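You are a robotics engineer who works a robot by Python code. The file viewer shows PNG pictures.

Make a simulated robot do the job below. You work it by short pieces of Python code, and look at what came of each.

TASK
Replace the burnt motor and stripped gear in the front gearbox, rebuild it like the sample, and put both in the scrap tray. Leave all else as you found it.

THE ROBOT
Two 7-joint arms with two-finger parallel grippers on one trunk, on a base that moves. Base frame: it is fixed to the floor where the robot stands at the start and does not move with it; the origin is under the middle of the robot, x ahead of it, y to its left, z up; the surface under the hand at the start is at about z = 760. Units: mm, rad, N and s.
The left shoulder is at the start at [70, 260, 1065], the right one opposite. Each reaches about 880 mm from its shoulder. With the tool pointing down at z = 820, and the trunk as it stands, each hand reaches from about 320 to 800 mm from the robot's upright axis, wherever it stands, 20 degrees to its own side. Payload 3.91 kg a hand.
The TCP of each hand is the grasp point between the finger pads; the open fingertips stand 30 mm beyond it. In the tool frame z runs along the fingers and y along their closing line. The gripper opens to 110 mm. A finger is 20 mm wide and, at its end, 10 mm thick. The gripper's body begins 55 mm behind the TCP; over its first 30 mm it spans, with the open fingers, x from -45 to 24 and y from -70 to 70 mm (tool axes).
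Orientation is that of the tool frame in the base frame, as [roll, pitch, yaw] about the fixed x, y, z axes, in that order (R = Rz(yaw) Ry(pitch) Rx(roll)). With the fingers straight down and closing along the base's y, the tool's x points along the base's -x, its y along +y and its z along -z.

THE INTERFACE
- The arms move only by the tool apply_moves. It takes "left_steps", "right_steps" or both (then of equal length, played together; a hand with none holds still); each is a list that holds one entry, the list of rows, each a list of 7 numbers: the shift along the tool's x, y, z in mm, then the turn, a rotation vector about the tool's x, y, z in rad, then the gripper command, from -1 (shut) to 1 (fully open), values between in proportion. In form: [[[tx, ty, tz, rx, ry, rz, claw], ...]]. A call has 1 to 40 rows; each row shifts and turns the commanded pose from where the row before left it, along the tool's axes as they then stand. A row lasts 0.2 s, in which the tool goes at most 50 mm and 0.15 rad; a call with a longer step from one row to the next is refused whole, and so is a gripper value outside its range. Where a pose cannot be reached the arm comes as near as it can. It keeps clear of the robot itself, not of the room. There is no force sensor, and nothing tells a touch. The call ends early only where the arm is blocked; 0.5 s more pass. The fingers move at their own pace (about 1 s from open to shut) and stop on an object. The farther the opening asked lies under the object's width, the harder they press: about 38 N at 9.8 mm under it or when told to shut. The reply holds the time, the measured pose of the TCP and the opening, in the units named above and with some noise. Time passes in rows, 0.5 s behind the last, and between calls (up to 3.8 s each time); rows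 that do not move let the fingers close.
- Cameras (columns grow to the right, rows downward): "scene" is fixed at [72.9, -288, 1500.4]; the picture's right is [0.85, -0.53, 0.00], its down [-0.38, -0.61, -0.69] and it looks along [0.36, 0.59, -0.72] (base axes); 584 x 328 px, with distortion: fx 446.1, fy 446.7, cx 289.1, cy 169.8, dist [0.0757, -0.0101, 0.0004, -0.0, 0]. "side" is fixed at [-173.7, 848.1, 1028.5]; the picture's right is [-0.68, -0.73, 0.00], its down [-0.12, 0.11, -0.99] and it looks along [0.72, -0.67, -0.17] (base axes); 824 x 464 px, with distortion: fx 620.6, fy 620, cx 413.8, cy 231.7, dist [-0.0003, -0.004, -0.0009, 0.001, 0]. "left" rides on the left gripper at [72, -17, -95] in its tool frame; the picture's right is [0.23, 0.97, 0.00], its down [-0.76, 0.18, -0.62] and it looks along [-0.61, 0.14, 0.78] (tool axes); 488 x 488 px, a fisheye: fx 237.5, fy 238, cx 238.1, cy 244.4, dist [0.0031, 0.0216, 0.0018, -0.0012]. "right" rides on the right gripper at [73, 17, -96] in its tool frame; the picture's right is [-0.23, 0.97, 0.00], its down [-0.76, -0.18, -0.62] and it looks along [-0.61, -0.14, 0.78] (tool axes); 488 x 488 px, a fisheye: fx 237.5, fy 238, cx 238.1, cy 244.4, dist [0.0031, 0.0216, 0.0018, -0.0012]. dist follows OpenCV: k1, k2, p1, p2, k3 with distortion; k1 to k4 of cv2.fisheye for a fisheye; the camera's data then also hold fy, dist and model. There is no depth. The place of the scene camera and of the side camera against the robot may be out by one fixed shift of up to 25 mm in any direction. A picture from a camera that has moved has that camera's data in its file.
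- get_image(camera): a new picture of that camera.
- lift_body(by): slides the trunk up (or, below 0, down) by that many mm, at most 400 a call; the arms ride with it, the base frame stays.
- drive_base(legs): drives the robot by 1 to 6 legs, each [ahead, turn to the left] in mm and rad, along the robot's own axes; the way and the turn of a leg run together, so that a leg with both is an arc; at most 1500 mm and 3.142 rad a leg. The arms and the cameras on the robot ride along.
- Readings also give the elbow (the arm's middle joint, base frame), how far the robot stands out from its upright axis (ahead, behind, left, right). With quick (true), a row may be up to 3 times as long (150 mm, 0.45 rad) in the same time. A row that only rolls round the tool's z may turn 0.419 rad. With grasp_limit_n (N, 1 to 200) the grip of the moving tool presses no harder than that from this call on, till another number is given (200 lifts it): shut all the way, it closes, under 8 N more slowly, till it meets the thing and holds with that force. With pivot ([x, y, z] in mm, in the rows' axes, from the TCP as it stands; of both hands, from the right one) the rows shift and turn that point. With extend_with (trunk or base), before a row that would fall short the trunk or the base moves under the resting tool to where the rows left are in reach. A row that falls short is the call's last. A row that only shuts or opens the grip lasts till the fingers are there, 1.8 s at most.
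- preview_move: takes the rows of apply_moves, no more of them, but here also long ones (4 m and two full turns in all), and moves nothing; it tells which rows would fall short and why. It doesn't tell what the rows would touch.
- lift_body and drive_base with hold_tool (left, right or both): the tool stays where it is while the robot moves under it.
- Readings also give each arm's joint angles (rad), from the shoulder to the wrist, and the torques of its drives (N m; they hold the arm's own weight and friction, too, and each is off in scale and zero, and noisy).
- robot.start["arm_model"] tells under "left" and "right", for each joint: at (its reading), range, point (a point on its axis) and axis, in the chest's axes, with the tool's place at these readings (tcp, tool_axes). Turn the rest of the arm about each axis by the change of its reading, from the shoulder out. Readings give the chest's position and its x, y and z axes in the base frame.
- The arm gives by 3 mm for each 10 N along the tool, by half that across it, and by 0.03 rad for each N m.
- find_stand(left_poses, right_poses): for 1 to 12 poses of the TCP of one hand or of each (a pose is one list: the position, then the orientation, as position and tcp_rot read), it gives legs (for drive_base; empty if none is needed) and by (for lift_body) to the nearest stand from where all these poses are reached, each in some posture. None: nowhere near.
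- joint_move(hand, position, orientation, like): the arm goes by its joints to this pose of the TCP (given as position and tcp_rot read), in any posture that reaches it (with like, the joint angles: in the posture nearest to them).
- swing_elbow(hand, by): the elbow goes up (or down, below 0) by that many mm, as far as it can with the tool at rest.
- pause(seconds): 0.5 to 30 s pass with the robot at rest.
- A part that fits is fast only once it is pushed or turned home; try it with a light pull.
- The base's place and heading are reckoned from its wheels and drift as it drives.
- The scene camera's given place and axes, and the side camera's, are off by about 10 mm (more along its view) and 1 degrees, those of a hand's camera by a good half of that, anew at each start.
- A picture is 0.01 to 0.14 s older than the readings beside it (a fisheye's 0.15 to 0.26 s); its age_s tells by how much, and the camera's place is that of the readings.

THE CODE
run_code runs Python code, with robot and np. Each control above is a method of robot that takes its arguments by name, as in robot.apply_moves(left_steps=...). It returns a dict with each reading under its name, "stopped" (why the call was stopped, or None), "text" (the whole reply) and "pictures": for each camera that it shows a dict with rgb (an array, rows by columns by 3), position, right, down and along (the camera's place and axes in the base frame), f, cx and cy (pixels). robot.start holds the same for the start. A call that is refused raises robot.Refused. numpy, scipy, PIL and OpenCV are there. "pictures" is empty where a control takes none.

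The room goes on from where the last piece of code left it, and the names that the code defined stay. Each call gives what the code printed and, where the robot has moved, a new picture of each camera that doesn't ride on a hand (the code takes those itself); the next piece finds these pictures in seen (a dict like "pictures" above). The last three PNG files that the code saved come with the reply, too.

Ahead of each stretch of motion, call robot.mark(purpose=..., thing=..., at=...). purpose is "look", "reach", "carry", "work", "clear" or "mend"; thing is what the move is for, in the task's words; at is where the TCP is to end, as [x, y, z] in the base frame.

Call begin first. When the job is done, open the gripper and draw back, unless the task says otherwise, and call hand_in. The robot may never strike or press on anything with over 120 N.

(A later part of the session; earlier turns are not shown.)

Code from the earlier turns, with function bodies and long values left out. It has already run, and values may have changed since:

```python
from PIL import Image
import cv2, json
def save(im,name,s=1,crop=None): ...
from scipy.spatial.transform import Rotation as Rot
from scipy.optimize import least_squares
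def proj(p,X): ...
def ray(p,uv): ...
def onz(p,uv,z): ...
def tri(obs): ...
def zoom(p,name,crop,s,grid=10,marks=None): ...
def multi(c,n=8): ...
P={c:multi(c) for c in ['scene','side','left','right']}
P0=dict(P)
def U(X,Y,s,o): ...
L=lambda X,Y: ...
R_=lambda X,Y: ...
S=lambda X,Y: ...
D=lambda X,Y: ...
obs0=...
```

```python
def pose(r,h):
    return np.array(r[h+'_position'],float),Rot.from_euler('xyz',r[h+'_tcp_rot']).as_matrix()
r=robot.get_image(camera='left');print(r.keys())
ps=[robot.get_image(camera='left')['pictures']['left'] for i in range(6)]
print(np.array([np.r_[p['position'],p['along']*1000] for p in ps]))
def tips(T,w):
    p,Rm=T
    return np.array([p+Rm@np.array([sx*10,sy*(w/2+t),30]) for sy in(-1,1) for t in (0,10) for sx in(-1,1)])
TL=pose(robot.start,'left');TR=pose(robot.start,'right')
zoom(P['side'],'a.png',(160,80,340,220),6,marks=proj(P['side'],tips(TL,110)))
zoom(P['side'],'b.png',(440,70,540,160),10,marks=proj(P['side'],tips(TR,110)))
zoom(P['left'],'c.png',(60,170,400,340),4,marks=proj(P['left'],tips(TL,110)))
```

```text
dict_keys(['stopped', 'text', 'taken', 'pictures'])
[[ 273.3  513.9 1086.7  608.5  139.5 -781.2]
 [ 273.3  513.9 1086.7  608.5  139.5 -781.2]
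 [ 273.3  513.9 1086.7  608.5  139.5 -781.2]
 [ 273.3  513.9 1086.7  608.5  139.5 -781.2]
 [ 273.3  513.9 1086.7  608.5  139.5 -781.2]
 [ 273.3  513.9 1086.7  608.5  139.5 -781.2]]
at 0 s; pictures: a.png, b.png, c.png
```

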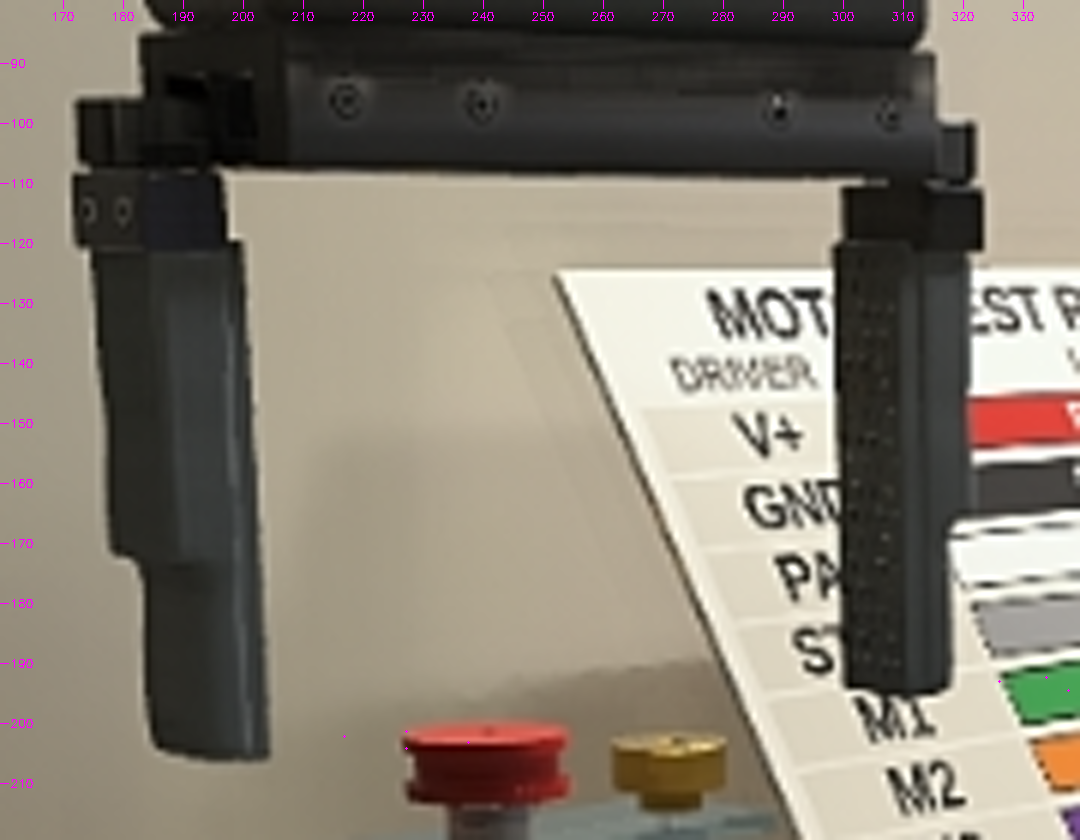

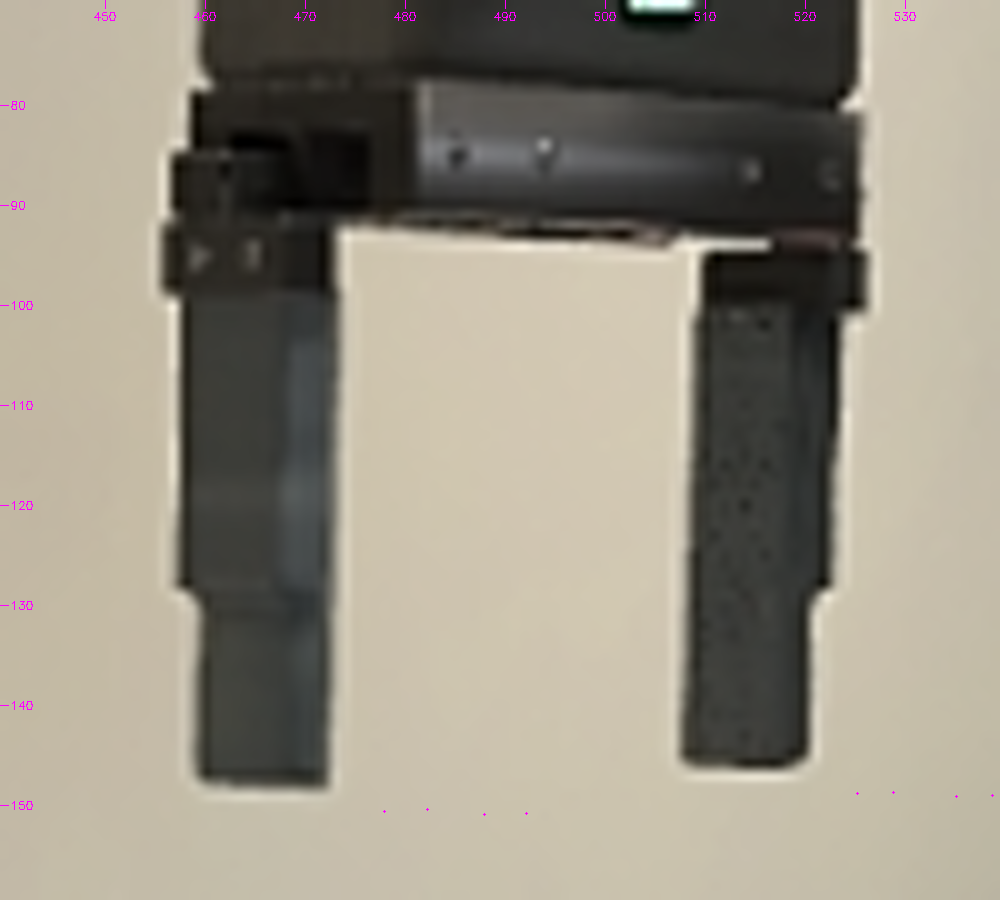

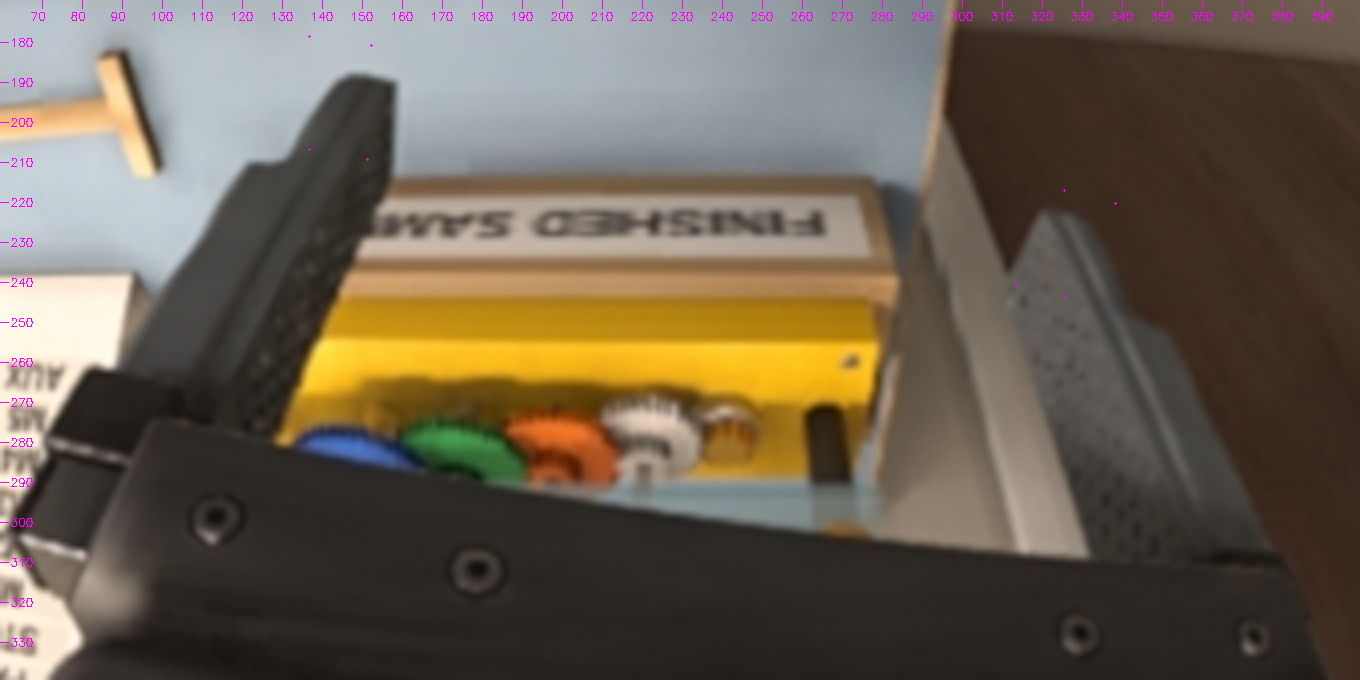

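```python
def corr(p,c):
    q=dict(p);B=np.stack([p['right'],p['down'],p['along']],1)
    u,_,vt=np.linalg.svd(B);B=u@vt
    q['position']=p['position']+B@c[:3];B2=B@Rot.from_rotvec(c[3:]/1000).as_matrix()
    q['right'],q['down'],q['along']=B2.T;return q
CAMS=['scene','side','left','right']
CAL={c:np.zeros(6) for c in CAMS}
for c in CAMS: P0[c]['cam']=c
OBS=[] # (name,pic,uv,sigma)
for k,o in obs0.items():
    for c,uv in o.items(): OBS.append((k,P0[c],uv,0.5))
# tool-fixed observations: (pic, toolpose, key or xyz, uv, sigma)
TOBS=[]
for i,uv in enumerate([(891,116),(779,111),(483,104),(347,100)]): TOBS.append((P0['side'],TL,i,U(*uv,6,(160,80)),.5))
for i,uv in enumerate([(830,176),(751,172),(545,155),(458,155)]): TOBS.append((P0['side'],TR,i,U(*uv,10,(440,70)),.6))
for i,uv in enumerate([(216,517),(477,570),(1079,634),(1253,636)]): TOBS.append((P0['left'],TL,i,U(*uv,4,(60,170)),.6))
for i,uv in enumerate([(176,722),(279,729),(663,697),(816,658)]): TOBS.append((P0['right'],TR,i,U(*uv,2,(0,0)),.7))
TOBS+=[(P0['side'],TL,(0,60,30),np.array((194.4,204.7)),1),(P0['side'],TL,(0,-60,30),np.array((308.7,194.3)),1),(P0['side'],TR,(0,60,30),np.array((465.8,147.8)),1),(P0['side'],TR,(0,-60,30),np.array((514,146)),1),
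 (P0['left'],TL,(9,-55,30),U(396,83,4,(60,170)),2),(P0['left'],TL,(9,55,30),U(1043,211,4,(60,170)),2),
 (P0['right'],TR,(9,-55,30),U(305,462,2,(0,0)),2),(P0['right'],TR,(9,55,30),R_(218,915),2),
 (P0['scene'],TL,(0,-65,30),S(324,257),1),(P0['scene'],TL,(0,55,30),S(213,127),1)]
PT={k:tri([(P0[c],uv) for c,uv in o.items()])[0] for k,o in obs0.items()}
SCR=np.array([24,30,55,-65.])
def BA(extra=None,verbose=True):
    global SCR
    names=sorted(set(o[0] for o in OBS))
    for n in names:
        if n not in PT: PT[n]=tri([(corr(o[1],CAL[o[1]['cam']]),o[2]) for o in OBS if o[0]==n])[0]
    x0=np.r_[np.concatenate([CAL[c] for c in CAMS]),SCR,np.concatenate([PT[n] for n in names])]
    def f(x,det=False):
        cal={c:x[6*i:6*i+6] for i,c in enumerate(CAMS)};s=x[24:28];pt={n:x[28+3*i:31+3*i] for i,n in enumerate(names)}
        cache={}
        def C(p):
            if id(p) not in cache: cache[id(p)]=corr(p,cal[p['cam']])
            return cache[id(p)]
        res=[];lab=[]
        for n,p,uv,sg in OBS: res.append((proj(C(p),pt[n])[0]-uv)/sg);lab.append((n,p['cam'],sg))
        for p,T,k,uv,sg in TOBS:
            X=np.array([s[0],[-s[2],-s[1],s[1],s[2]][k],s[3]]) if isinstance(k,int) else np.array(k,float)
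            res.append((proj(C(p),T[0]+T[1]@X)[0]-uv)/sg);lab.append((k,p['cam'],sg))
        if det: return res,lab
        for c in CAMS: res.append(cal[c]/(np.array([18,18,18,15,15,15.]) if c in('scene','side') else np.array([4,4,4,8,8,8.])))
        if extra: res.append(np.asarray(extra(pt)))
        return np.concatenate(res)
    sol=least_squares(f,x0,loss='soft_l1',f_scale=2)
    x=sol.x
    for i,c in enumerate(CAMS): CAL[c]=x[6*i:6*i+6]
    SCR=x[24:28]
    sd=np.sqrt(np.diag(np.linalg.pinv(sol.jac.T@sol.jac)))
    for i,n in enumerate(names): PT[n]=x[28+3*i:31+3*i]
    if verbose:
        for i,c in enumerate(CAMS): print(c,CAL[c],sd[6*i:6*i+6])
        print('scr',SCR,'cost',sol.cost,len(sol.fun)-len(x))
        for i,n in enumerate(names): print(n,PT[n],sd[28+3*i:31+3*i])
        res,lab=f(x,True)
        for r_,l in zip(res,lab):
            if np.abs(r_).max()>1.8: print('  res',l,r_*l[2])
def ex(pt):
    z=[pt[k][2] for k in('sNL','sFL','sNR','sFR')]
    return list((np.array(z)-np.mean(z))/.2)+[(pt['nutL'][2]-pt['nutR'][2])/.3,(pt['h1'][2]-pt['h2'][2])/.2,(pt['h1'][2]-pt['h3'][2])/.2]
BA(ex)
```

```text
scene [ -3.31   6.61 -34.73  -9.05  -3.08  -3.07] [7.31 7.97 5.74 8.41 7.76 4.49]
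side [ 18.21 -15.46   5.82 -20.87  13.83 -11.38] [2.29 2.55 2.47 3.14 2.99 4.19]
left [ -1.19  -3.48 -13.15 -11.08   0.05   6.47] [0.36 0.96 0.86 5.47 2.98 2.  ]
right [-2.08 -7.78  5.37  1.12  3.45 -2.7 ] [0.44 0.86 0.81 5.56 4.73 2.79]
scr [ 22.34  25.12  45.75 -64.08] cost 28.13844997581714 94
h1 [236.73 405.2  783.91] [1.31 0.72 1.23]
h2 [227.58 446.25 783.9 ] [1.33 0.67 1.23]
h3 [218.64 487.5  783.91] [1.39 0.76 1.25]
nutL [329.55 425.39 853.25] [1.02 0.61 0.83]
nutR [376.91 212.01 853.18] [1.15 0.87 0.82]
red [365.87 263.27 861.14] [1.14 0.87 0.86]
sFL [355.33 437.87 784.98] [1.43 0.77 0.98]
sFR [405.78 211.09 785.03] [1.5  1.08 1.  ]
sNL [301.05 425.55 785.06] [1.27 0.71 0.99]
sNR [351.21 199.17 785.01] [1.37 0.94 0.98]
t1 [343.7  362.15 841.06] [1.14 0.79 0.98]
t2 [350.48 331.93 841.02] [1.17 0.89 1.01]
t3 [357.68 299.13 841.02] [1.22 1.   1.09]
  res ('t3', 'scene', 0.5) [-0.09 -1.17]
at 0 s; pictures: none, as the robot has not moved
```

```python
def C(p): return corr(p,CAL[p['cam']])
def rect(p,O,a,b,ar,br,s,name=None,step=10):
    A=np.arange(ar[0],ar[1],1/s);B=np.arange(br[1],br[0],-1/s)
    AA,BB=np.meshgrid(A,B);X=O+AA.reshape(-1,1)*a+BB.reshape(-1,1)*b
    uv=proj(C(p),X).astype(np.float32)
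    z=cv2.remap(p['rgb'],uv[:,0].reshape(AA.shape),uv[:,1].reshape(AA.shape),cv2.INTER_CUBIC)
    for x in range(int(np.ceil(ar[0]/step))*step,int(ar[1]),step):
        X=int((x-ar[0])*s);cv2.line(z,(X,0),(X,8),(255,0,255),1);cv2.putText(z,str(x),(X-12,20),0,.38,(255,0,255),1)
    for y in range(int(np.ceil(br[0]/step))*step,int(br[1]),step):
        Y=int((br[1]-y)*s);cv2.line(z,(0,Y),(8,Y),(255,0,255),1);cv2.putText(z,str(y),(10,Y+4),0,.38,(255,0,255),1)
    if name: Image.fromarray(z).save(name)
    return z
ez=np.array([0,0,1.]);ex_=np.array([1.,0,0]);ey_=np.array([0,1.,0])
O=PT['nutL']*[1,1,0];ga=(PT['nutR']-PT['nutL'])*[1,1,0];ga/=np.linalg.norm(ga);gb=np.cross(ez,ga)
print(ga,gb,np.degrees(np.arctan2(ga[0],-ga[1])))
for k in PT: print(k,(PT[k]-O)@ga,(PT[k]-O)@gb)
def facing(p,X,name=None,w=30,zr=(755,870),s=9):
    d=(X-C(p)['position'])*[1,1,0];d/=np.linalg.norm(d);a=np.cross(d,ez)
    return rect(p,X*[1,1,0],a,ez,(-w,w),zr,s,name,5)
Image.fromarray(np.hstack([facing(P0['side'],O+ga*t,w=25,zr=(770,870)) for t in (0,38.5,64.8)])).save('a.png')
Image.fromarray(np.hstack([facing(P0['side'],O+ga*t,w=28,zr=(770,870)) for t in (95.8,129.3,166.1)])).save('b.png')
zoom(P0['side'],'c.png',(85,190,305,330),7)
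```

```text
[ 0.22 -0.98 -0.  ] [ 0.98  0.22 -0.  ] 12.515500053839009
sNL -6.332050282856764 -27.791177865138422
sFL -6.599398220251563 27.872906201727755
sNR 225.53534487522947 -27.879857521117145
sFR 225.72337419799106 27.978063242087654
nutL 0.0 0.0
nutR 218.5717566009626 3.2788420747389027e-15
red 166.1403187606618 0.3246824788667232
t1 64.80161256496108 0.10638094046333542
t2 95.77837455877645 0.18222276223417624
t3 129.35897019503219 0.10320468952823876
h1 -0.40594843943984005 -94.98291217170708
h2 -42.463186956228476 -95.02393062103118
h3 -84.67183645264784 -94.81096536239879
at 0 s; pictures: a.png, b.png, c.png
```

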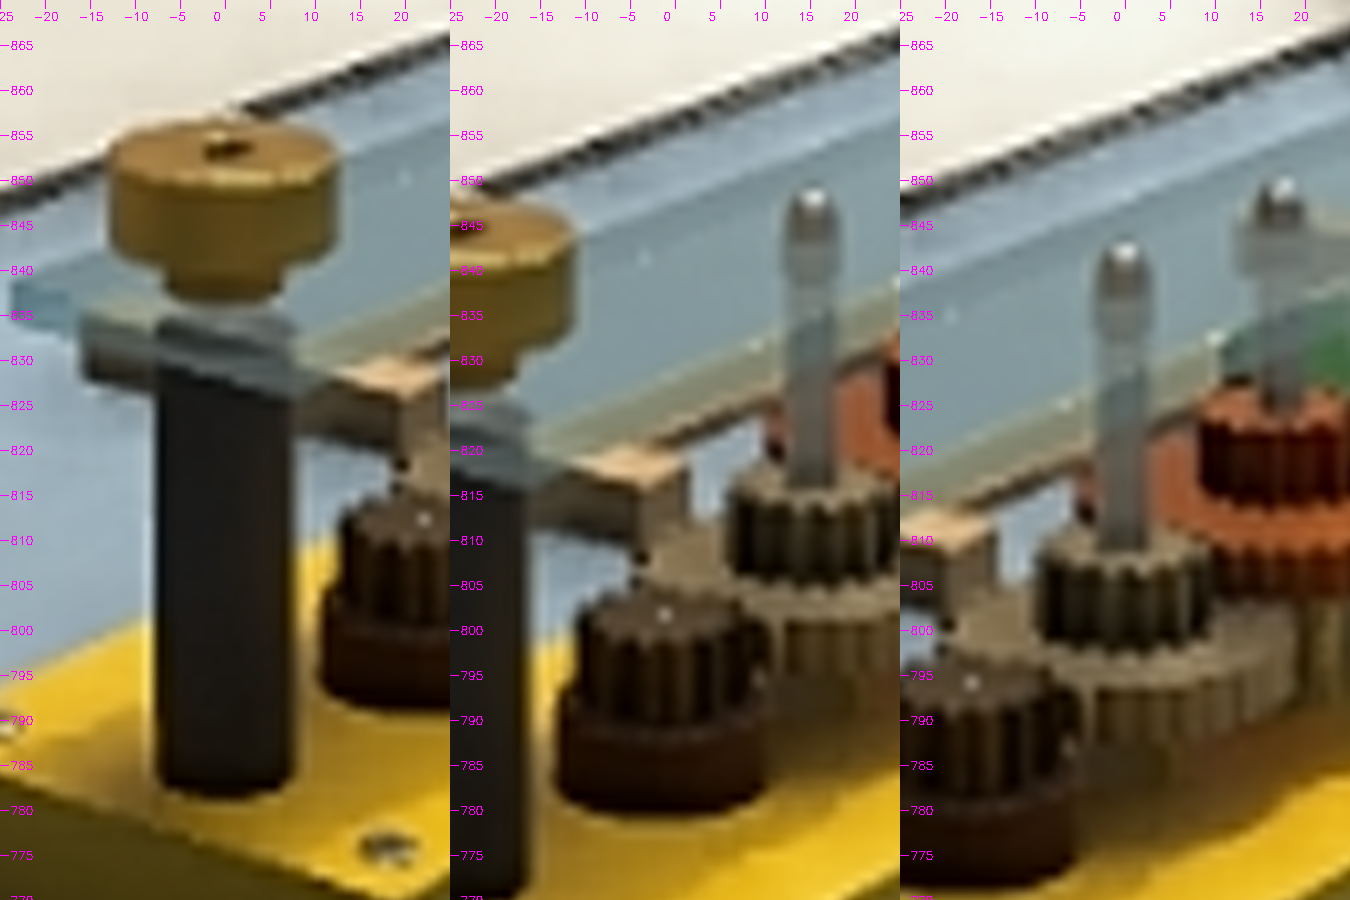

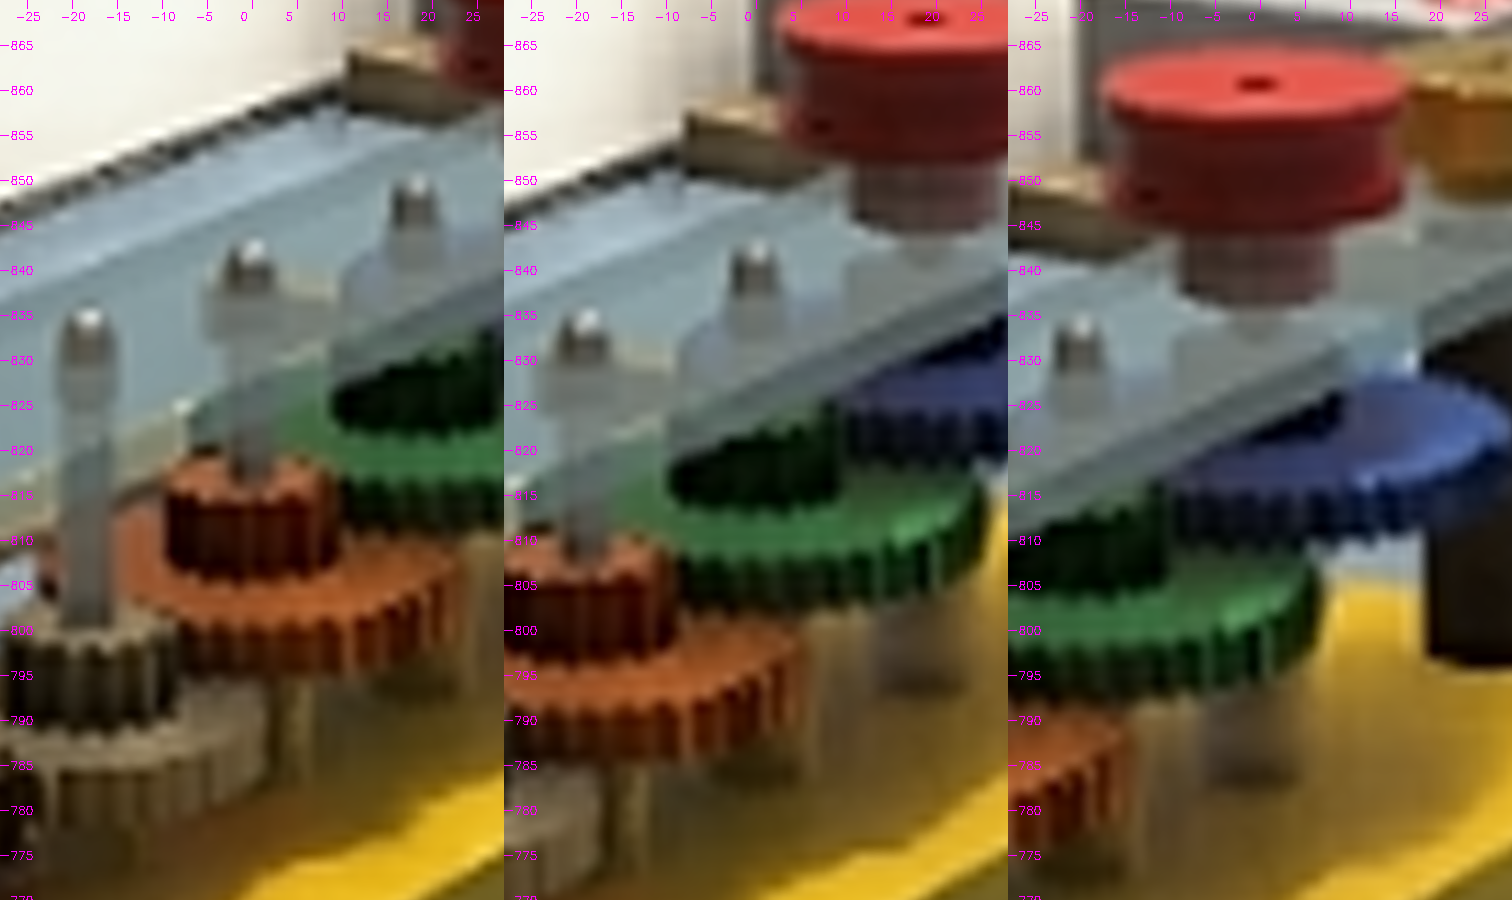

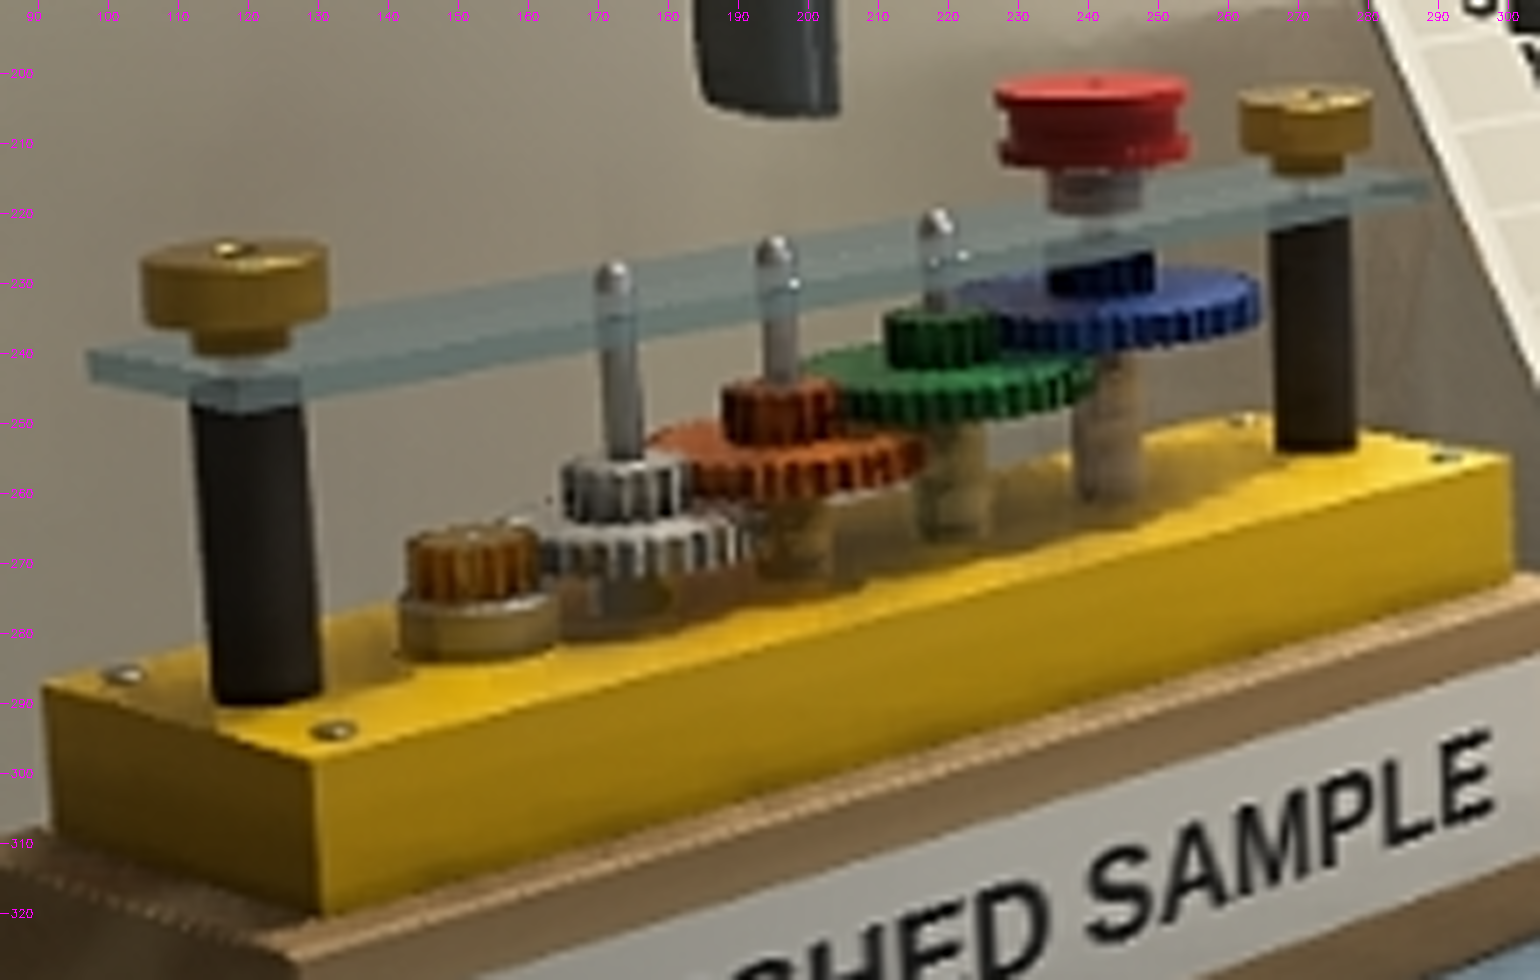

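```python
m_top=tri([(C(P0['scene']),U(658,290,7,(480,190))),(C(P0['right']),U(600,410,8,(110,260)))]);print('motor top',m_top)
print(onz(C(P0['scene']),U(658,290,7,(480,190)),796))
g_top=tri([(C(P0['side']),U(548,348,10,(400,195))),(C(P0['right']),U(345,400,8,(110,260)))]);print('gear top',g_top)
print(onz(C(P0['right']),U(342,385,8,(110,260)),766))
for uv in [(385,112),(463,240),(295,338),(220,230)]: print('tray',onz(C(P0['right']),U(*uv,2,(0,0)),785))
for a,b in [((770,658),(507,527)),((738,722),(510,525))]: pass
print('H',[onz(C(P0['right']),R_(*uv),772) for uv in [(85,673),(135,838),(512,530),(537,698)]])
print('H',[onz(C(P0['scene']),S(*uv),772) for uv in [(995,908),(1085,841),(746,723),(834,663)]])
print('H tri',[tri([(C(P0['scene']),S(*a)),(C(P0['right']),R_(*b)),(C(P0['left']),L(*c))]) for a,b,c in [((995,908),(85,673),(122,690)),((1085,841),(135,838),(162,785)),((746,723),(512,530),(352,660)),((834,663),(537,698),(386,770))]])
# chart corners
print('chart bl',tri([(C(P0['scene']),S(972,640)),(C(P0['right']),R_(470,877)),(C(P0['side']),D(133,338))]))
for c,n in [('scene','a.png'),('right','b.png'),('left','c.png')]:
    rect(P0[c],np.array([0,0,760.]),-ey_,ex_,(-650,350),(130,900),1.3,n,50)
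```

```text
motor top (array([ 790.95, -157.56,  794.03]), [array([-0.6,  0.9]), array([0.3, 0.8])])
[ 791.78 -157.26  796.  ]
gear top (array([ 801.71, -255.11,  772.06]), [array([0.9, 0.4]), array([0.6, 0.6])])
[ 798.78 -258.23  766.  ]
tray [328.04  17.2  785.  ]
tray [424.75  44.05 785.  ]
tray [460.46 -94.15 785.  ]
tray [ 363.39 -118.46  785.  ]
H [array([482.18, 142.6 , 772.  ]), array([538.05, 153.52, 772.  ]), array([450.24, 287.59, 772.  ]), array([506.64, 299.82, 772.  ])]
H [array([482.68, 139.73, 772.  ]), array([539.37, 149.5 , 772.  ]), array([450.61, 288.95, 772.  ]), array([507.62, 300.34, 772.  ])]
H tri [(array([485.66, 144.07, 765.23]), [array([-0.4,  0.1]), array([0. , 0.9]), array([-0.1, -0.3])]), (array([542.28, 154.42, 764.94]), [array([-0.8,  0.1]), array([-0.5,  0.6]), array([0.1, 0.3])]), (array([452.65, 292.47, 766.46]), [array([-0.1,  0.4]), array([0.6, 0.7]), array([-0.2, -0.3])]), (array([508.76, 303.45, 767.08]), [array([-0.4,  0.5]), array([0.1, 0.1]), array([-0.1,  0.7])])]
chart bl (array([577.33, 284.75, 762.59]), [array([-0.4,  0.6]), array([0.4, 0.9]), array([ 0.1, -0.1])])
at 0 s; pictures: a.png, b.png, c.png
```

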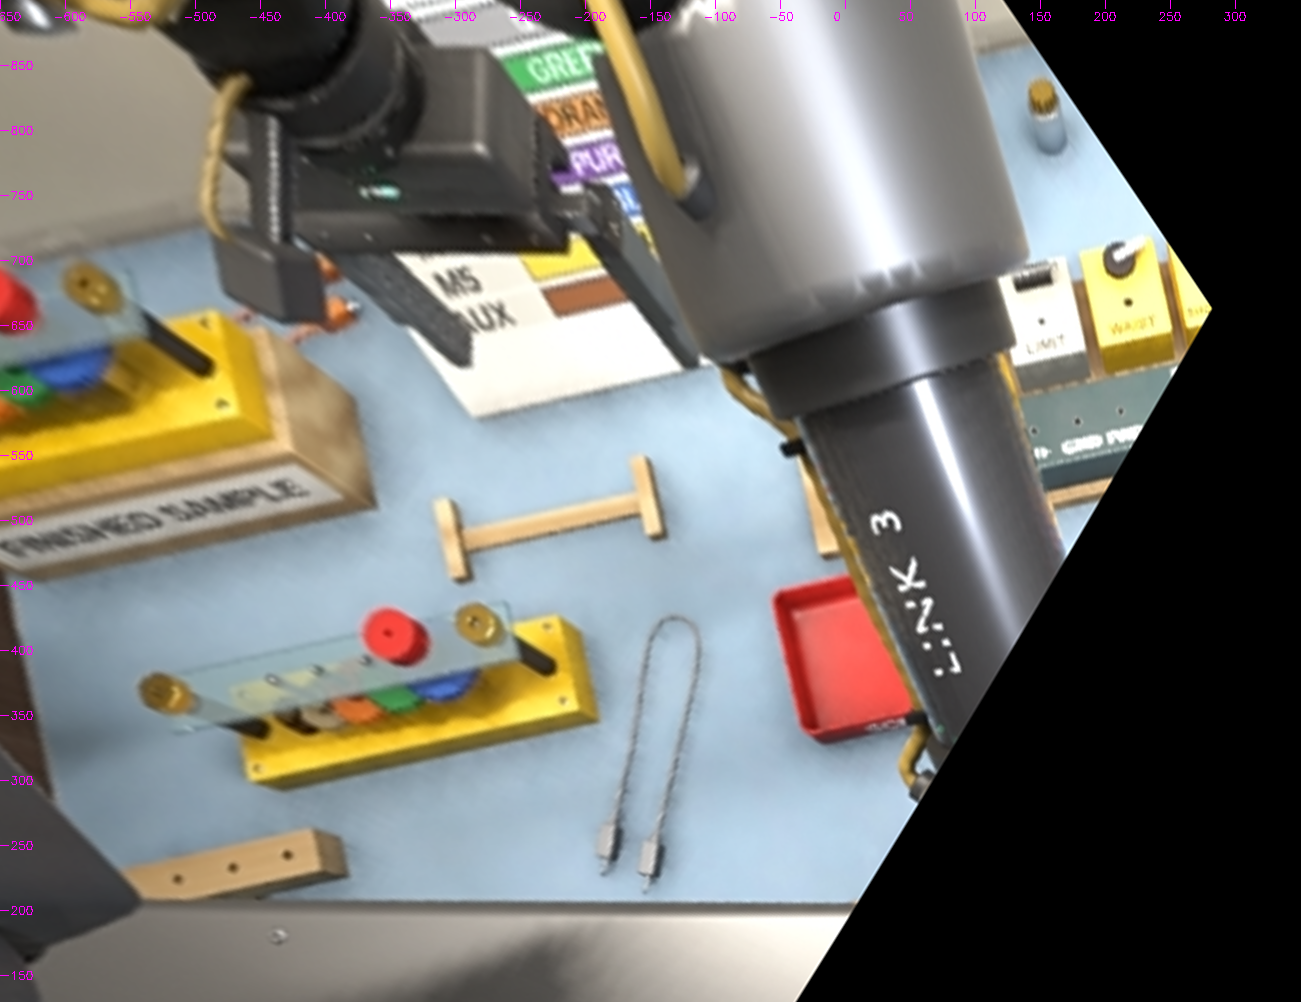

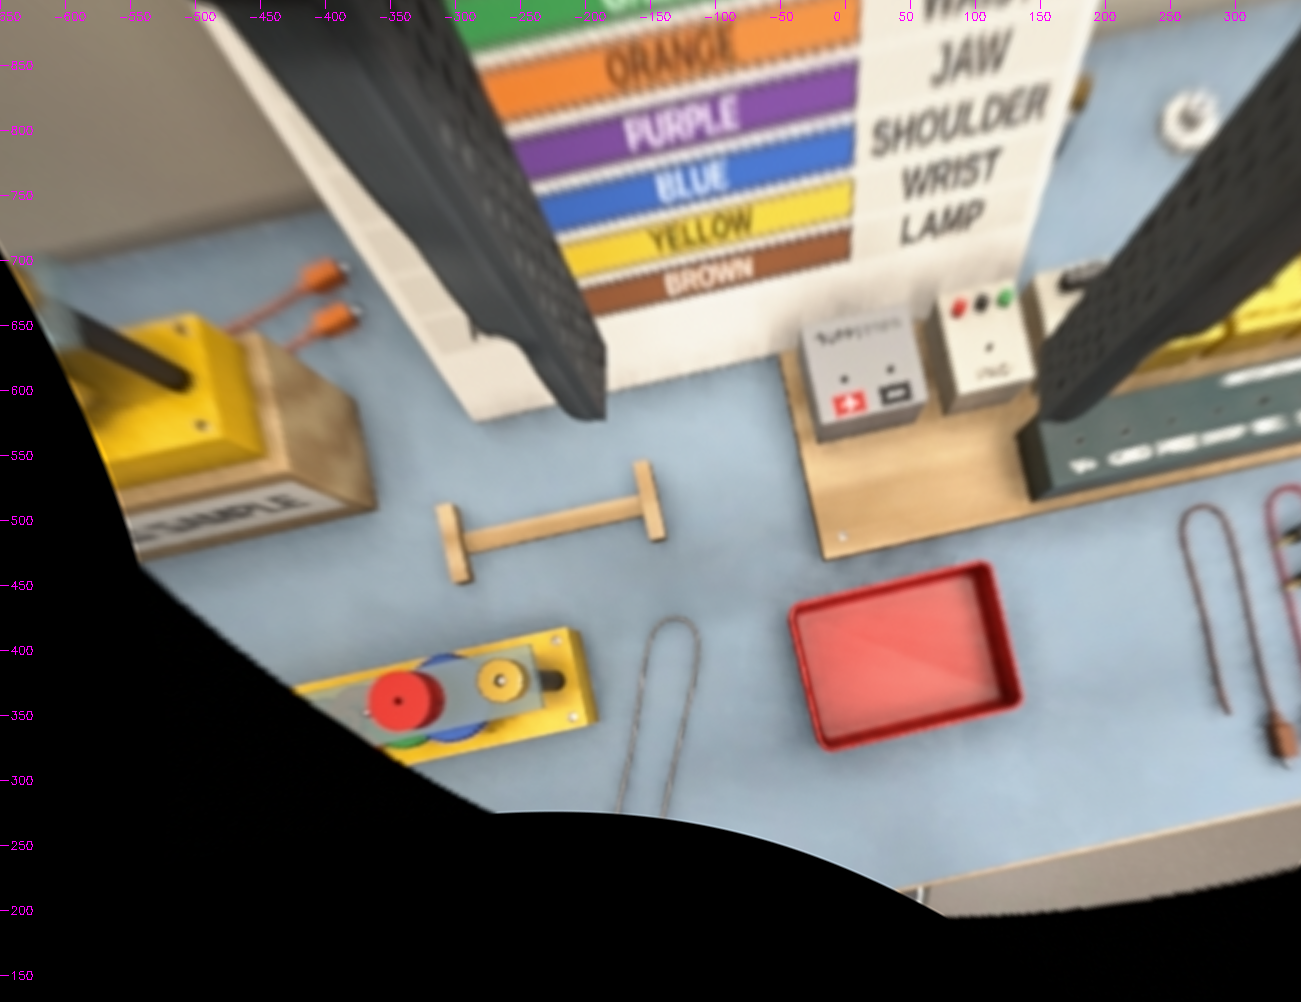

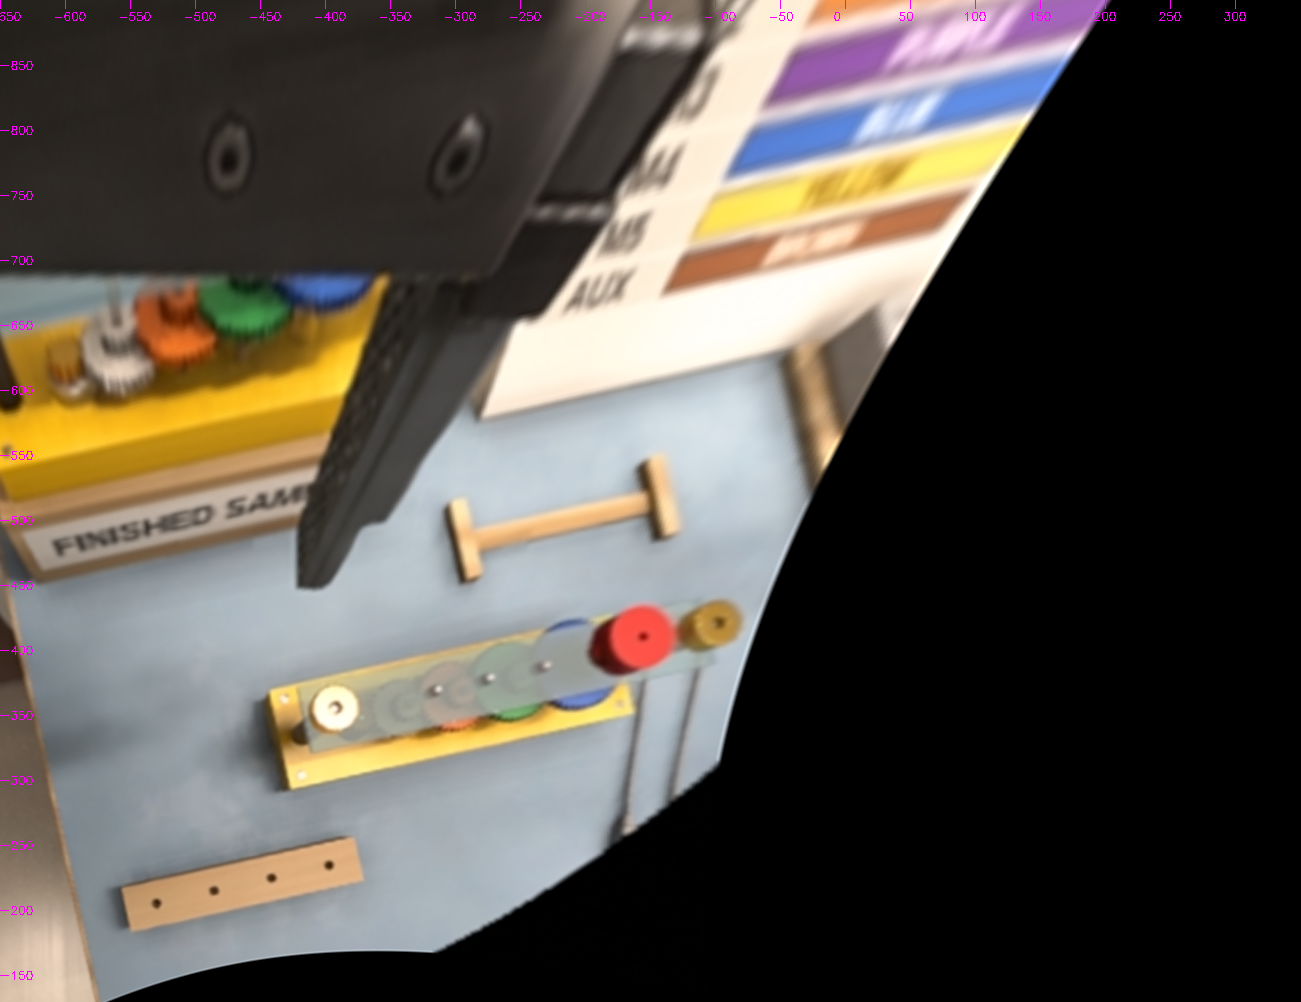

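```python
AM=robot.start['arm_model']
def fk(h,q,pts=False):
    m=AM[h];Rm=np.eye(3);t=np.zeros(3);out=[]
    for i in range(7):
        p=np.array(m['point'][i]);a=np.array(m['axis'][i]);a=a/np.linalg.norm(a)
        out.append(Rm@p+t)
        Ri=Rot.from_rotvec(a*(q[i]-m['at'][i])).as_matrix()
        t=t+Rm@(p-Ri@p);Rm=Rm@Ri
    X=Rm@np.array(m['tcp'])+t;A=Rm@np.array(m['tool_axes']).T
    return (X,A,out) if pts else (X,A)
def Rdown(yaw,tilt=0): # yaw 0: start orientation (camera towards -x)
    return Rot.from_euler('z',yaw).as_matrix()@np.diag([-1.,1,-1])@Rot.from_euler('y',tilt).as_matrix()
def ik(h,X,Rm,q0,head=0,chest=(0,0,1064.2)):
    Rc=Rot.from_euler('z',head).as_matrix();Xc=Rc.T@(np.array(X)-chest);Ac=Rc.T@Rm
    rg=np.array(AM[h]['range'])
    def f(q):
        a,b=fk(h,q);return np.r_[a-Xc,300*Rot.from_matrix(b@Ac.T).as_rotvec(),0.3*(q-q0)]
    s=least_squares(f,np.clip(q0,rg[:,0]+.03,rg[:,1]-.03),bounds=(rg[:,0]+.02,rg[:,1]-.02))
    return s.x,np.linalg.norm(s.fun[:6])
GY=np.arctan2(ga[0],-ga[1])
G=lambda t,z,b=0:O+ga*t+gb*b+ez*z
for head in (0,.22,.35,.45):
    print('head',head)
    for h,nm,X,yaw in [('right','sgear',(800,-256,795),0),('right','smotor',(791,-157,810),0),('right','sgear up',(800,-256,900),0),('right','sock',G(37,820),GY+np.pi/2),('right','t1',G(65,880),GY+np.pi/2),('right','nutR',G(218.6,871),GY),('left','nutL',G(0,871),GY),('left','nutR',G(218.6,871),GY),('left','t3',G(129,840),GY-np.pi/2),('left','tray',(394,-20,830),GY-np.pi/2)]:
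        q,e=ik(h,X,Rdown(yaw),np.array(AM[h]['at']),head);print('  ',h,nm,q,round(e,1))
eul=lambda Rm:list(Rot.from_matrix(Rm).as_euler('xyz'))
rp=[list(X)+eul(Rdown(y)) for X,y in [((800,-256,795),0),((791,-157,810),0),(G(37,820),GY+np.pi/2)]]
lp=[list(X)+eul(Rdown(y)) for X,y in [(G(0,871),GY),(G(166,840),GY-np.pi/2)]]
print(robot.find_stand(left_poses=lp,right_poses=rp)['text'])
```

```text
head 0
   right sgear [ 1.91  0.12 -2.55  1.19 -0.6   0.43 -2.98] 202.5
   right smotor [ 1.92 -0.   -2.55  1.11 -0.55  0.55 -2.98] 165.1
   right sgear up [ 2.07  0.14 -2.55  1.21 -0.58  0.58 -2.98] 201.5
   right sock [ 2.73 -0.38 -2.02  1.79  0.15  0.64 -2.98] 374.9
   right t1 [ 2.07 -0.38 -2.44  0.89  1.11  1.51 -2.98] 317.2
   right nutR [ 1.91 -0.38 -1.68  1.51 -1.25  0.3  -2.98] 49.8
   left nutL [-0.37  2.24  0.12  2.43 -0.89  0.17  2.88] 0.0
   left nutR [-1.13  2.41  1.2   2.14 -1.27  0.36  2.98] 102.9
   left t3 [-0.78  2.55  0.51  2.48 -0.77  0.03  1.77] 0.0
   left tray [-1.13  2.55  1.23  2.36 -0.9   0.13  2.01] 189.6
head 0.22
   right sgear [ 1.97  0.39 -2.55  1.43 -0.77  0.24 -2.98] 195.8
   right smotor [ 1.97  0.26 -2.55  1.34 -0.7   0.39 -2.98] 155.2
   right sgear up [ 2.16  0.41 -2.55  1.49 -0.81  0.35 -2.98] 199.9
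   right sock [ 1.63 -0.38 -2.55  0.43  1.45  1.75 -2.7 ] 275.4
   right t1 [ 1.93 -0.38 -2.55  0.69  1.09  1.57 -2.98] 242.4
   right nutR [ 2.05 -0.34 -1.91  1.55 -1.07  0.46 -2.78] 0.0
   left nutL [-0.66  2.53  0.37  2.26 -0.73  0.25  2.87] 0.0
   left nutR [-1.13  2.55  1.22  2.14 -1.15  0.31  2.98] 95.0
   left t3 [-1.13  2.55  1.12  2.29 -1.16  0.14  1.64] 13.0
   left tray [-1.13  2.55  1.25  2.38 -0.81  0.12  1.83] 257.3
head 0.35
   right sgear [ 2.01  0.57 -2.55  1.56 -0.89  0.13 -2.98] 194.6
   right smotor [ 2.01  0.43 -2.55  1.47 -0.8   0.28 -2.98] 152.8
   right sgear up [ 2.21  0.59 -2.55  1.64 -0.96  0.23 -2.98] 200.2
   right sock [ 1.59 -0.38 -2.55  0.35  1.45  1.84 -2.59] 224.9
   right t1 [ 1.75 -0.38 -2.38  0.51  1.45  1.99 -2.44] 190.3
   right nutR [ 2.04 -0.2  -1.91  1.7  -1.08  0.4  -2.67] 0.0
   left nutL [-0.87  2.55  0.73  2.13 -0.95  0.28  2.82] 0.0
   left nutR [-1.13  2.55  1.25  2.19 -1.07  0.26  2.98] 119.7
   left t3 [-1.13  2.55  1.15  2.24 -1.1   0.16  1.48] 56.0
   left tray [-1.13  2.55  1.27  2.4  -0.76  0.12  1.74] 296.6
head 0.45
   right sgear [ 2.04  0.71 -2.55  1.66 -0.98  0.04 -2.98] 194.8
   right smotor [ 2.05  0.58 -2.55  1.57 -0.89  0.2  -2.98] 152.3
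   right sgear up [ 2.27  0.73 -2.55  1.75 -1.08  0.14 -2.98] 200.9
   right sock [ 1.56 -0.38 -2.55  0.28  1.45  1.91 -2.51] 187.1
   right t1 [ 1.72 -0.38 -2.5   0.42  1.45  1.94 -2.43] 156.2
   right nutR [ 2.04 -0.09 -1.92  1.81 -1.09  0.36 -2.58] 0.0
   left nutL [-1.13  2.55  1.16  2.02 -1.27  0.26  2.72] 2.7
   left nutR [-1.13  2.55  1.28  2.23 -1.02  0.23  2.98] 148.0
   left t3 [-1.13  2.55  1.17  2.22 -1.05  0.17  1.38] 90.6
   left tray [-1.13  2.55  1.29  2.42 -0.73  0.12  1.67] 326.2
legs: [[0.0, -0.464], [167.7, 0.0], [0.0, 1.511]]
by: 200.0
at 0 s; pictures: scene, side
```

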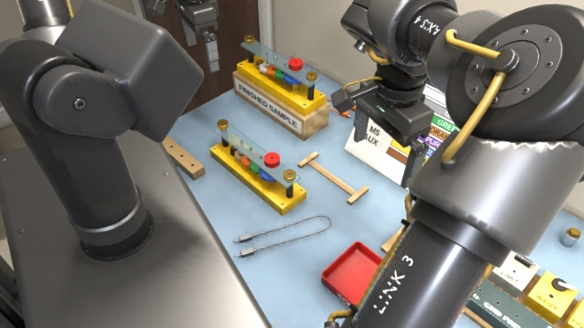

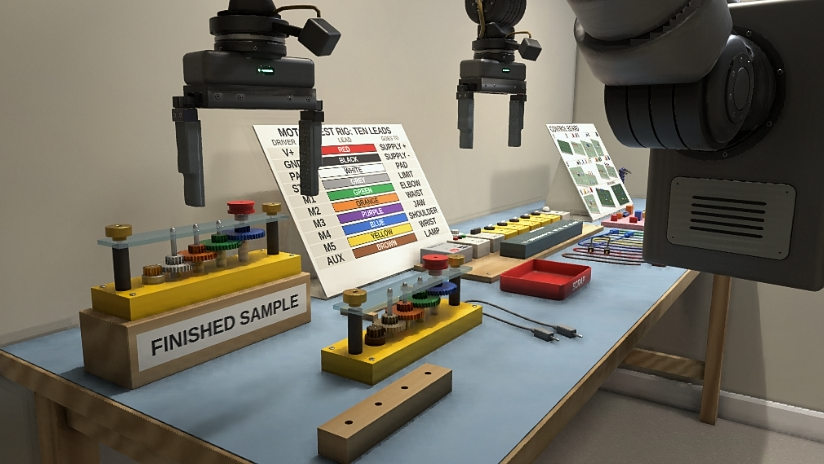

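```python
def fkv(h,Q):
    m=AM[h];n=len(Q);Rm=np.tile(np.eye(3),(n,1,1));t=np.zeros((n,3));Ps=[];As=[]
    for i in range(7):
        p=np.array(m['point'][i]);a=np.array(m['axis'][i]);a=a/np.linalg.norm(a)
        Ps.append(Rm@p+t);As.append(Rm@a)
        d=Q[:,i]-m['at'][i];K=np.array([[0,-a[2],a[1]],[a[2],0,-a[0]],[-a[1],a[0],0]])
        Ri=np.eye(3)+np.sin(d)[:,None,None]*K+(1-np.cos(d))[:,None,None]*(K@K)
        t=t+np.einsum('nij,nj->ni',Rm,p-Ri@p);Rm=Rm@Ri
    return Rm@np.array(m['tcp'])+t,Rm@np.array(m['tool_axes']).T,np.stack(Ps,1),np.stack(As,1)
def ikall(h,X,head=0,base=(0,0),lift=0,zdir=(0,0,-1),n=120,margin=.05,Q0=None):
    Rc=Rot.from_euler('z',head).as_matrix();Xc=Rc.T@(np.array(X,float)-[base[0],base[1],1064.2+lift]);zc=Rc.T@np.array(zdir,float)
    rg=np.array(AM[h]['range']);rs=np.random.RandomState(0)
    Q=rs.uniform(rg[:,0],rg[:,1],(n,7)) if Q0 is None else Q0.copy();Q[:,6]=0
    for it in range(60):
        p,A,Ps,As=fkv(h,Q);z=A[:,:,2]
        e=np.concatenate([Xc-p,300*(zc-z)],1)
        J=np.concatenate([np.cross(As,p[:,None]-Ps),300*np.cross(As,z[:,None])],2).transpose(0,2,1)
        for k in range(2):
            dq=np.einsum('nji,nj->ni',J,np.linalg.solve(J@J.transpose(0,2,1)+100*np.eye(6),e[...,None])[...,0])
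            blk=((Q<=rg[:,0]+margin+1e-6)&(dq<0))|((Q>=rg[:,1]-margin-1e-6)&(dq>0))
            J=J*(~blk)[:,None,:]
        dq*=np.minimum(1,.4/(np.abs(dq).max(1)+1e-9))[:,None]
        Q=np.clip(Q+dq,rg[:,0]+margin,rg[:,1]-margin)
    err=np.linalg.norm(e,axis=1);ok=err<1
    mg=np.minimum(Q-rg[:,0],rg[:,1]-Q)[:,:6].min(1)
    return Q[ok],mg[ok],(Ps[ok,3]@Rc.T+[base[0],base[1],1064.2+lift]),err.min()
TG=[('right','sgear',(800,-256,795)),('right','smotor',(791,-157,810)),('right','tray',(394,-38,830)),('right','sock',G(37,820)),('right','t3',G(129,840)),('right','nutR',G(218.6,871)),('left','nutL',G(0,871)),('left','sock',G(37,820)),('left','t3',G(129,840)),('left','t4',G(166,850)),('left','nutR',G(218.6,871)),('left','H',(497,223,795)),('left','tray',(390,0,830))]
print([t[0][0]+t[1] for t in TG])
for lift in (0,100,200):
  for head in (0,.22,.45):
    row=[]
    for h,nm,X in TG:
        Q,mg,el,e=ikall(h,X,head,lift=lift);row.append('%5.2f'%mg.max() if len(Q) else '%5d'%-e)
    print(lift,head,' '.join(row))
```

```text
['rsgear', 'rsmotor', 'rtray', 'rsock', 'rt3', 'rnutR', 'lnutL', 'lsock', 'lt3', 'lt4', 'lnutR', 'lH', 'ltray']
0 0   -41   -38  0.42  -203  -129   -58  0.09  0.07    -4  0.05  0.10  0.37  0.36
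0 0.22  0.33  0.31  0.20  -131   -59  0.08  0.26  0.25  0.24  0.26  0.32  0.43  0.17
0 0.45  0.30  0.28   -16   -56  0.10  0.32  0.37  0.40  0.46  0.48  0.43  0.28   -30
100 0   -58   -53  0.40  -203  -128   -61  0.15  0.18  0.13  0.13  0.16  0.42  0.33
100 0.22    -7  0.18  0.30  -132   -61  0.07  0.32  0.36  0.33  0.34  0.37  0.43  0.14
100 0.45  0.42  0.32  0.09   -59  0.09  0.30  0.38  0.41  0.43  0.42  0.40  0.26   -33
200 0   -86   -80  0.40  -187  -122   -59  0.32  0.38  0.33  0.32  0.32  0.46  0.32
200 0.22   -39   -29  0.40  -140   -62  0.06  0.40  0.39  0.43  0.41  0.43  0.46  0.14
200 0.45  0.40  0.52  0.31   -77  0.07  0.28  0.39  0.41  0.42  0.42  0.37  0.22   -15
at 0 s; pictures: none, as the robot has not moved
```

```python
TG=[('right','sgear',(800,-256,795)),('right','smotor',(791,-157,810)),('right','sm_up',(791,-157,900)),('right','tray',(394,-38,830)),('right','sock',G(37,820)),('right','t1up',G(65,900)),('right','t3',G(129,840)),('right','nutR',G(218.6,871)),('left','nutL',G(0,871)),('left','sock',G(37,820)),('left','t3',G(129,840)),('left','t4',G(166,850)),('left','nutR',G(218.6,871)),('left','H',(497,223,795)),('left','tray',(390,0,830))]
print([t[0][0]+t[1] for t in TG])
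for base in [(0,0),(-40,60)]:
 for lift in (0,100,200):
  for head in (.55,.7,.85):
    row=[]
    for h,nm,X in TG:
        Q,mg,el,e=ikall(h,X,head,base,lift=lift,n=60);row.append('%5.2f'%mg.max() if len(Q) else '%5d'%-e)
    print(base,lift,head,' '.join(row))
```

```text
['rsgear', 'rsmotor', 'rsm_up', 'rtray', 'rsock', 'rt1up', 'rt3', 'rnutR', 'lnutL', 'lsock', 'lt3', 'lt4', 'lnutR', 'lH', 'ltray']
(0, 0) 0 0.55  0.30  0.33  0.31   -39   -24    -3  0.21  0.41  0.40  0.42  0.34  0.42  0.34  0.14   -59
(0, 0) 0 0.7  0.26  0.44  0.30   -71  0.15  0.22  0.37  0.34  0.41  0.41  0.36  0.29  0.18   -28  -102
(0, 0) 0 0.85  0.59  0.51  0.47   -99  0.33  0.37  0.41  0.27  0.40  0.35  0.20  0.14    -4   -76  -144
(0, 0) 100 0.55  0.35  0.37  0.33   -10   -27    -4  0.20  0.38  0.41  0.43  0.40  0.42  0.31  0.12   -60
(0, 0) 100 0.7  0.39  0.39  0.41   -39  0.13  0.21  0.33  0.42  0.43  0.44  0.32  0.24  0.18   -33   -94
(0, 0) 100 0.85  0.40  0.41  0.44   -64  0.31  0.39  0.41  0.33  0.39  0.33  0.19  0.13    -8   -96  -119
(0, 0) 200 0.55  0.55  0.54  0.37  0.23   -41    -8  0.17  0.35  0.36  0.42  0.43  0.39  0.29  0.07   -39
(0, 0) 200 0.7  0.57  0.48  0.39  0.13  0.09  0.21  0.34  0.43  0.43  0.45  0.34  0.26  0.16   -59   -69
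(0, 0) 200 0.85  0.61  0.52  0.40  0.05  0.30  0.36  0.43  0.41  0.38  0.32  0.16  0.12   -10  -104   -95
(-40, 60) 0 0.55  0.30  0.20  0.14   -32  0.15  0.23  0.35  0.45  0.42  0.43  0.36  0.28  0.18   -29  -113
(-40, 60) 0 0.7  0.27  0.22  0.25   -60  0.33  0.35  0.42  0.29  0.41  0.37  0.20  0.13   -11   -77  -158
(-40, 60) 0 0.85  0.35  0.38  0.44   -81  0.43  0.42  0.41  0.14  0.25  0.20    -5   -25   -57  -127  -209
(-40, 60) 100 0.55  0.43  0.42  0.21    -4  0.14  0.23  0.33  0.44  0.43  0.44  0.32  0.23  0.16   -39  -112
(-40, 60) 100 0.7  0.44  0.33  0.23   -28  0.31  0.39  0.40  0.35  0.42  0.34  0.19  0.11   -14   -90  -145
(-40, 60) 100 0.85  0.41  0.38  0.35   -47  0.44  0.44  0.43  0.20  0.24  0.18    -8   -28   -60  -145  -173
(-40, 60) 200 0.55   -28  0.30  0.42  0.25  0.11  0.21  0.35  0.43  0.42  0.44  0.33  0.26  0.13   -77   -97
(-40, 60) 200 0.7    -9  0.52  0.30  0.16  0.30  0.35  0.42  0.41  0.40  0.34  0.16  0.10   -16  -105  -125
(-40, 60) 200 0.85  0.28  0.55  0.35  0.10  0.42  0.44  0.41  0.36  0.24  0.16   -11   -30   -60  -148  -150
at 0 s; pictures: none, as the robot has not moved
```

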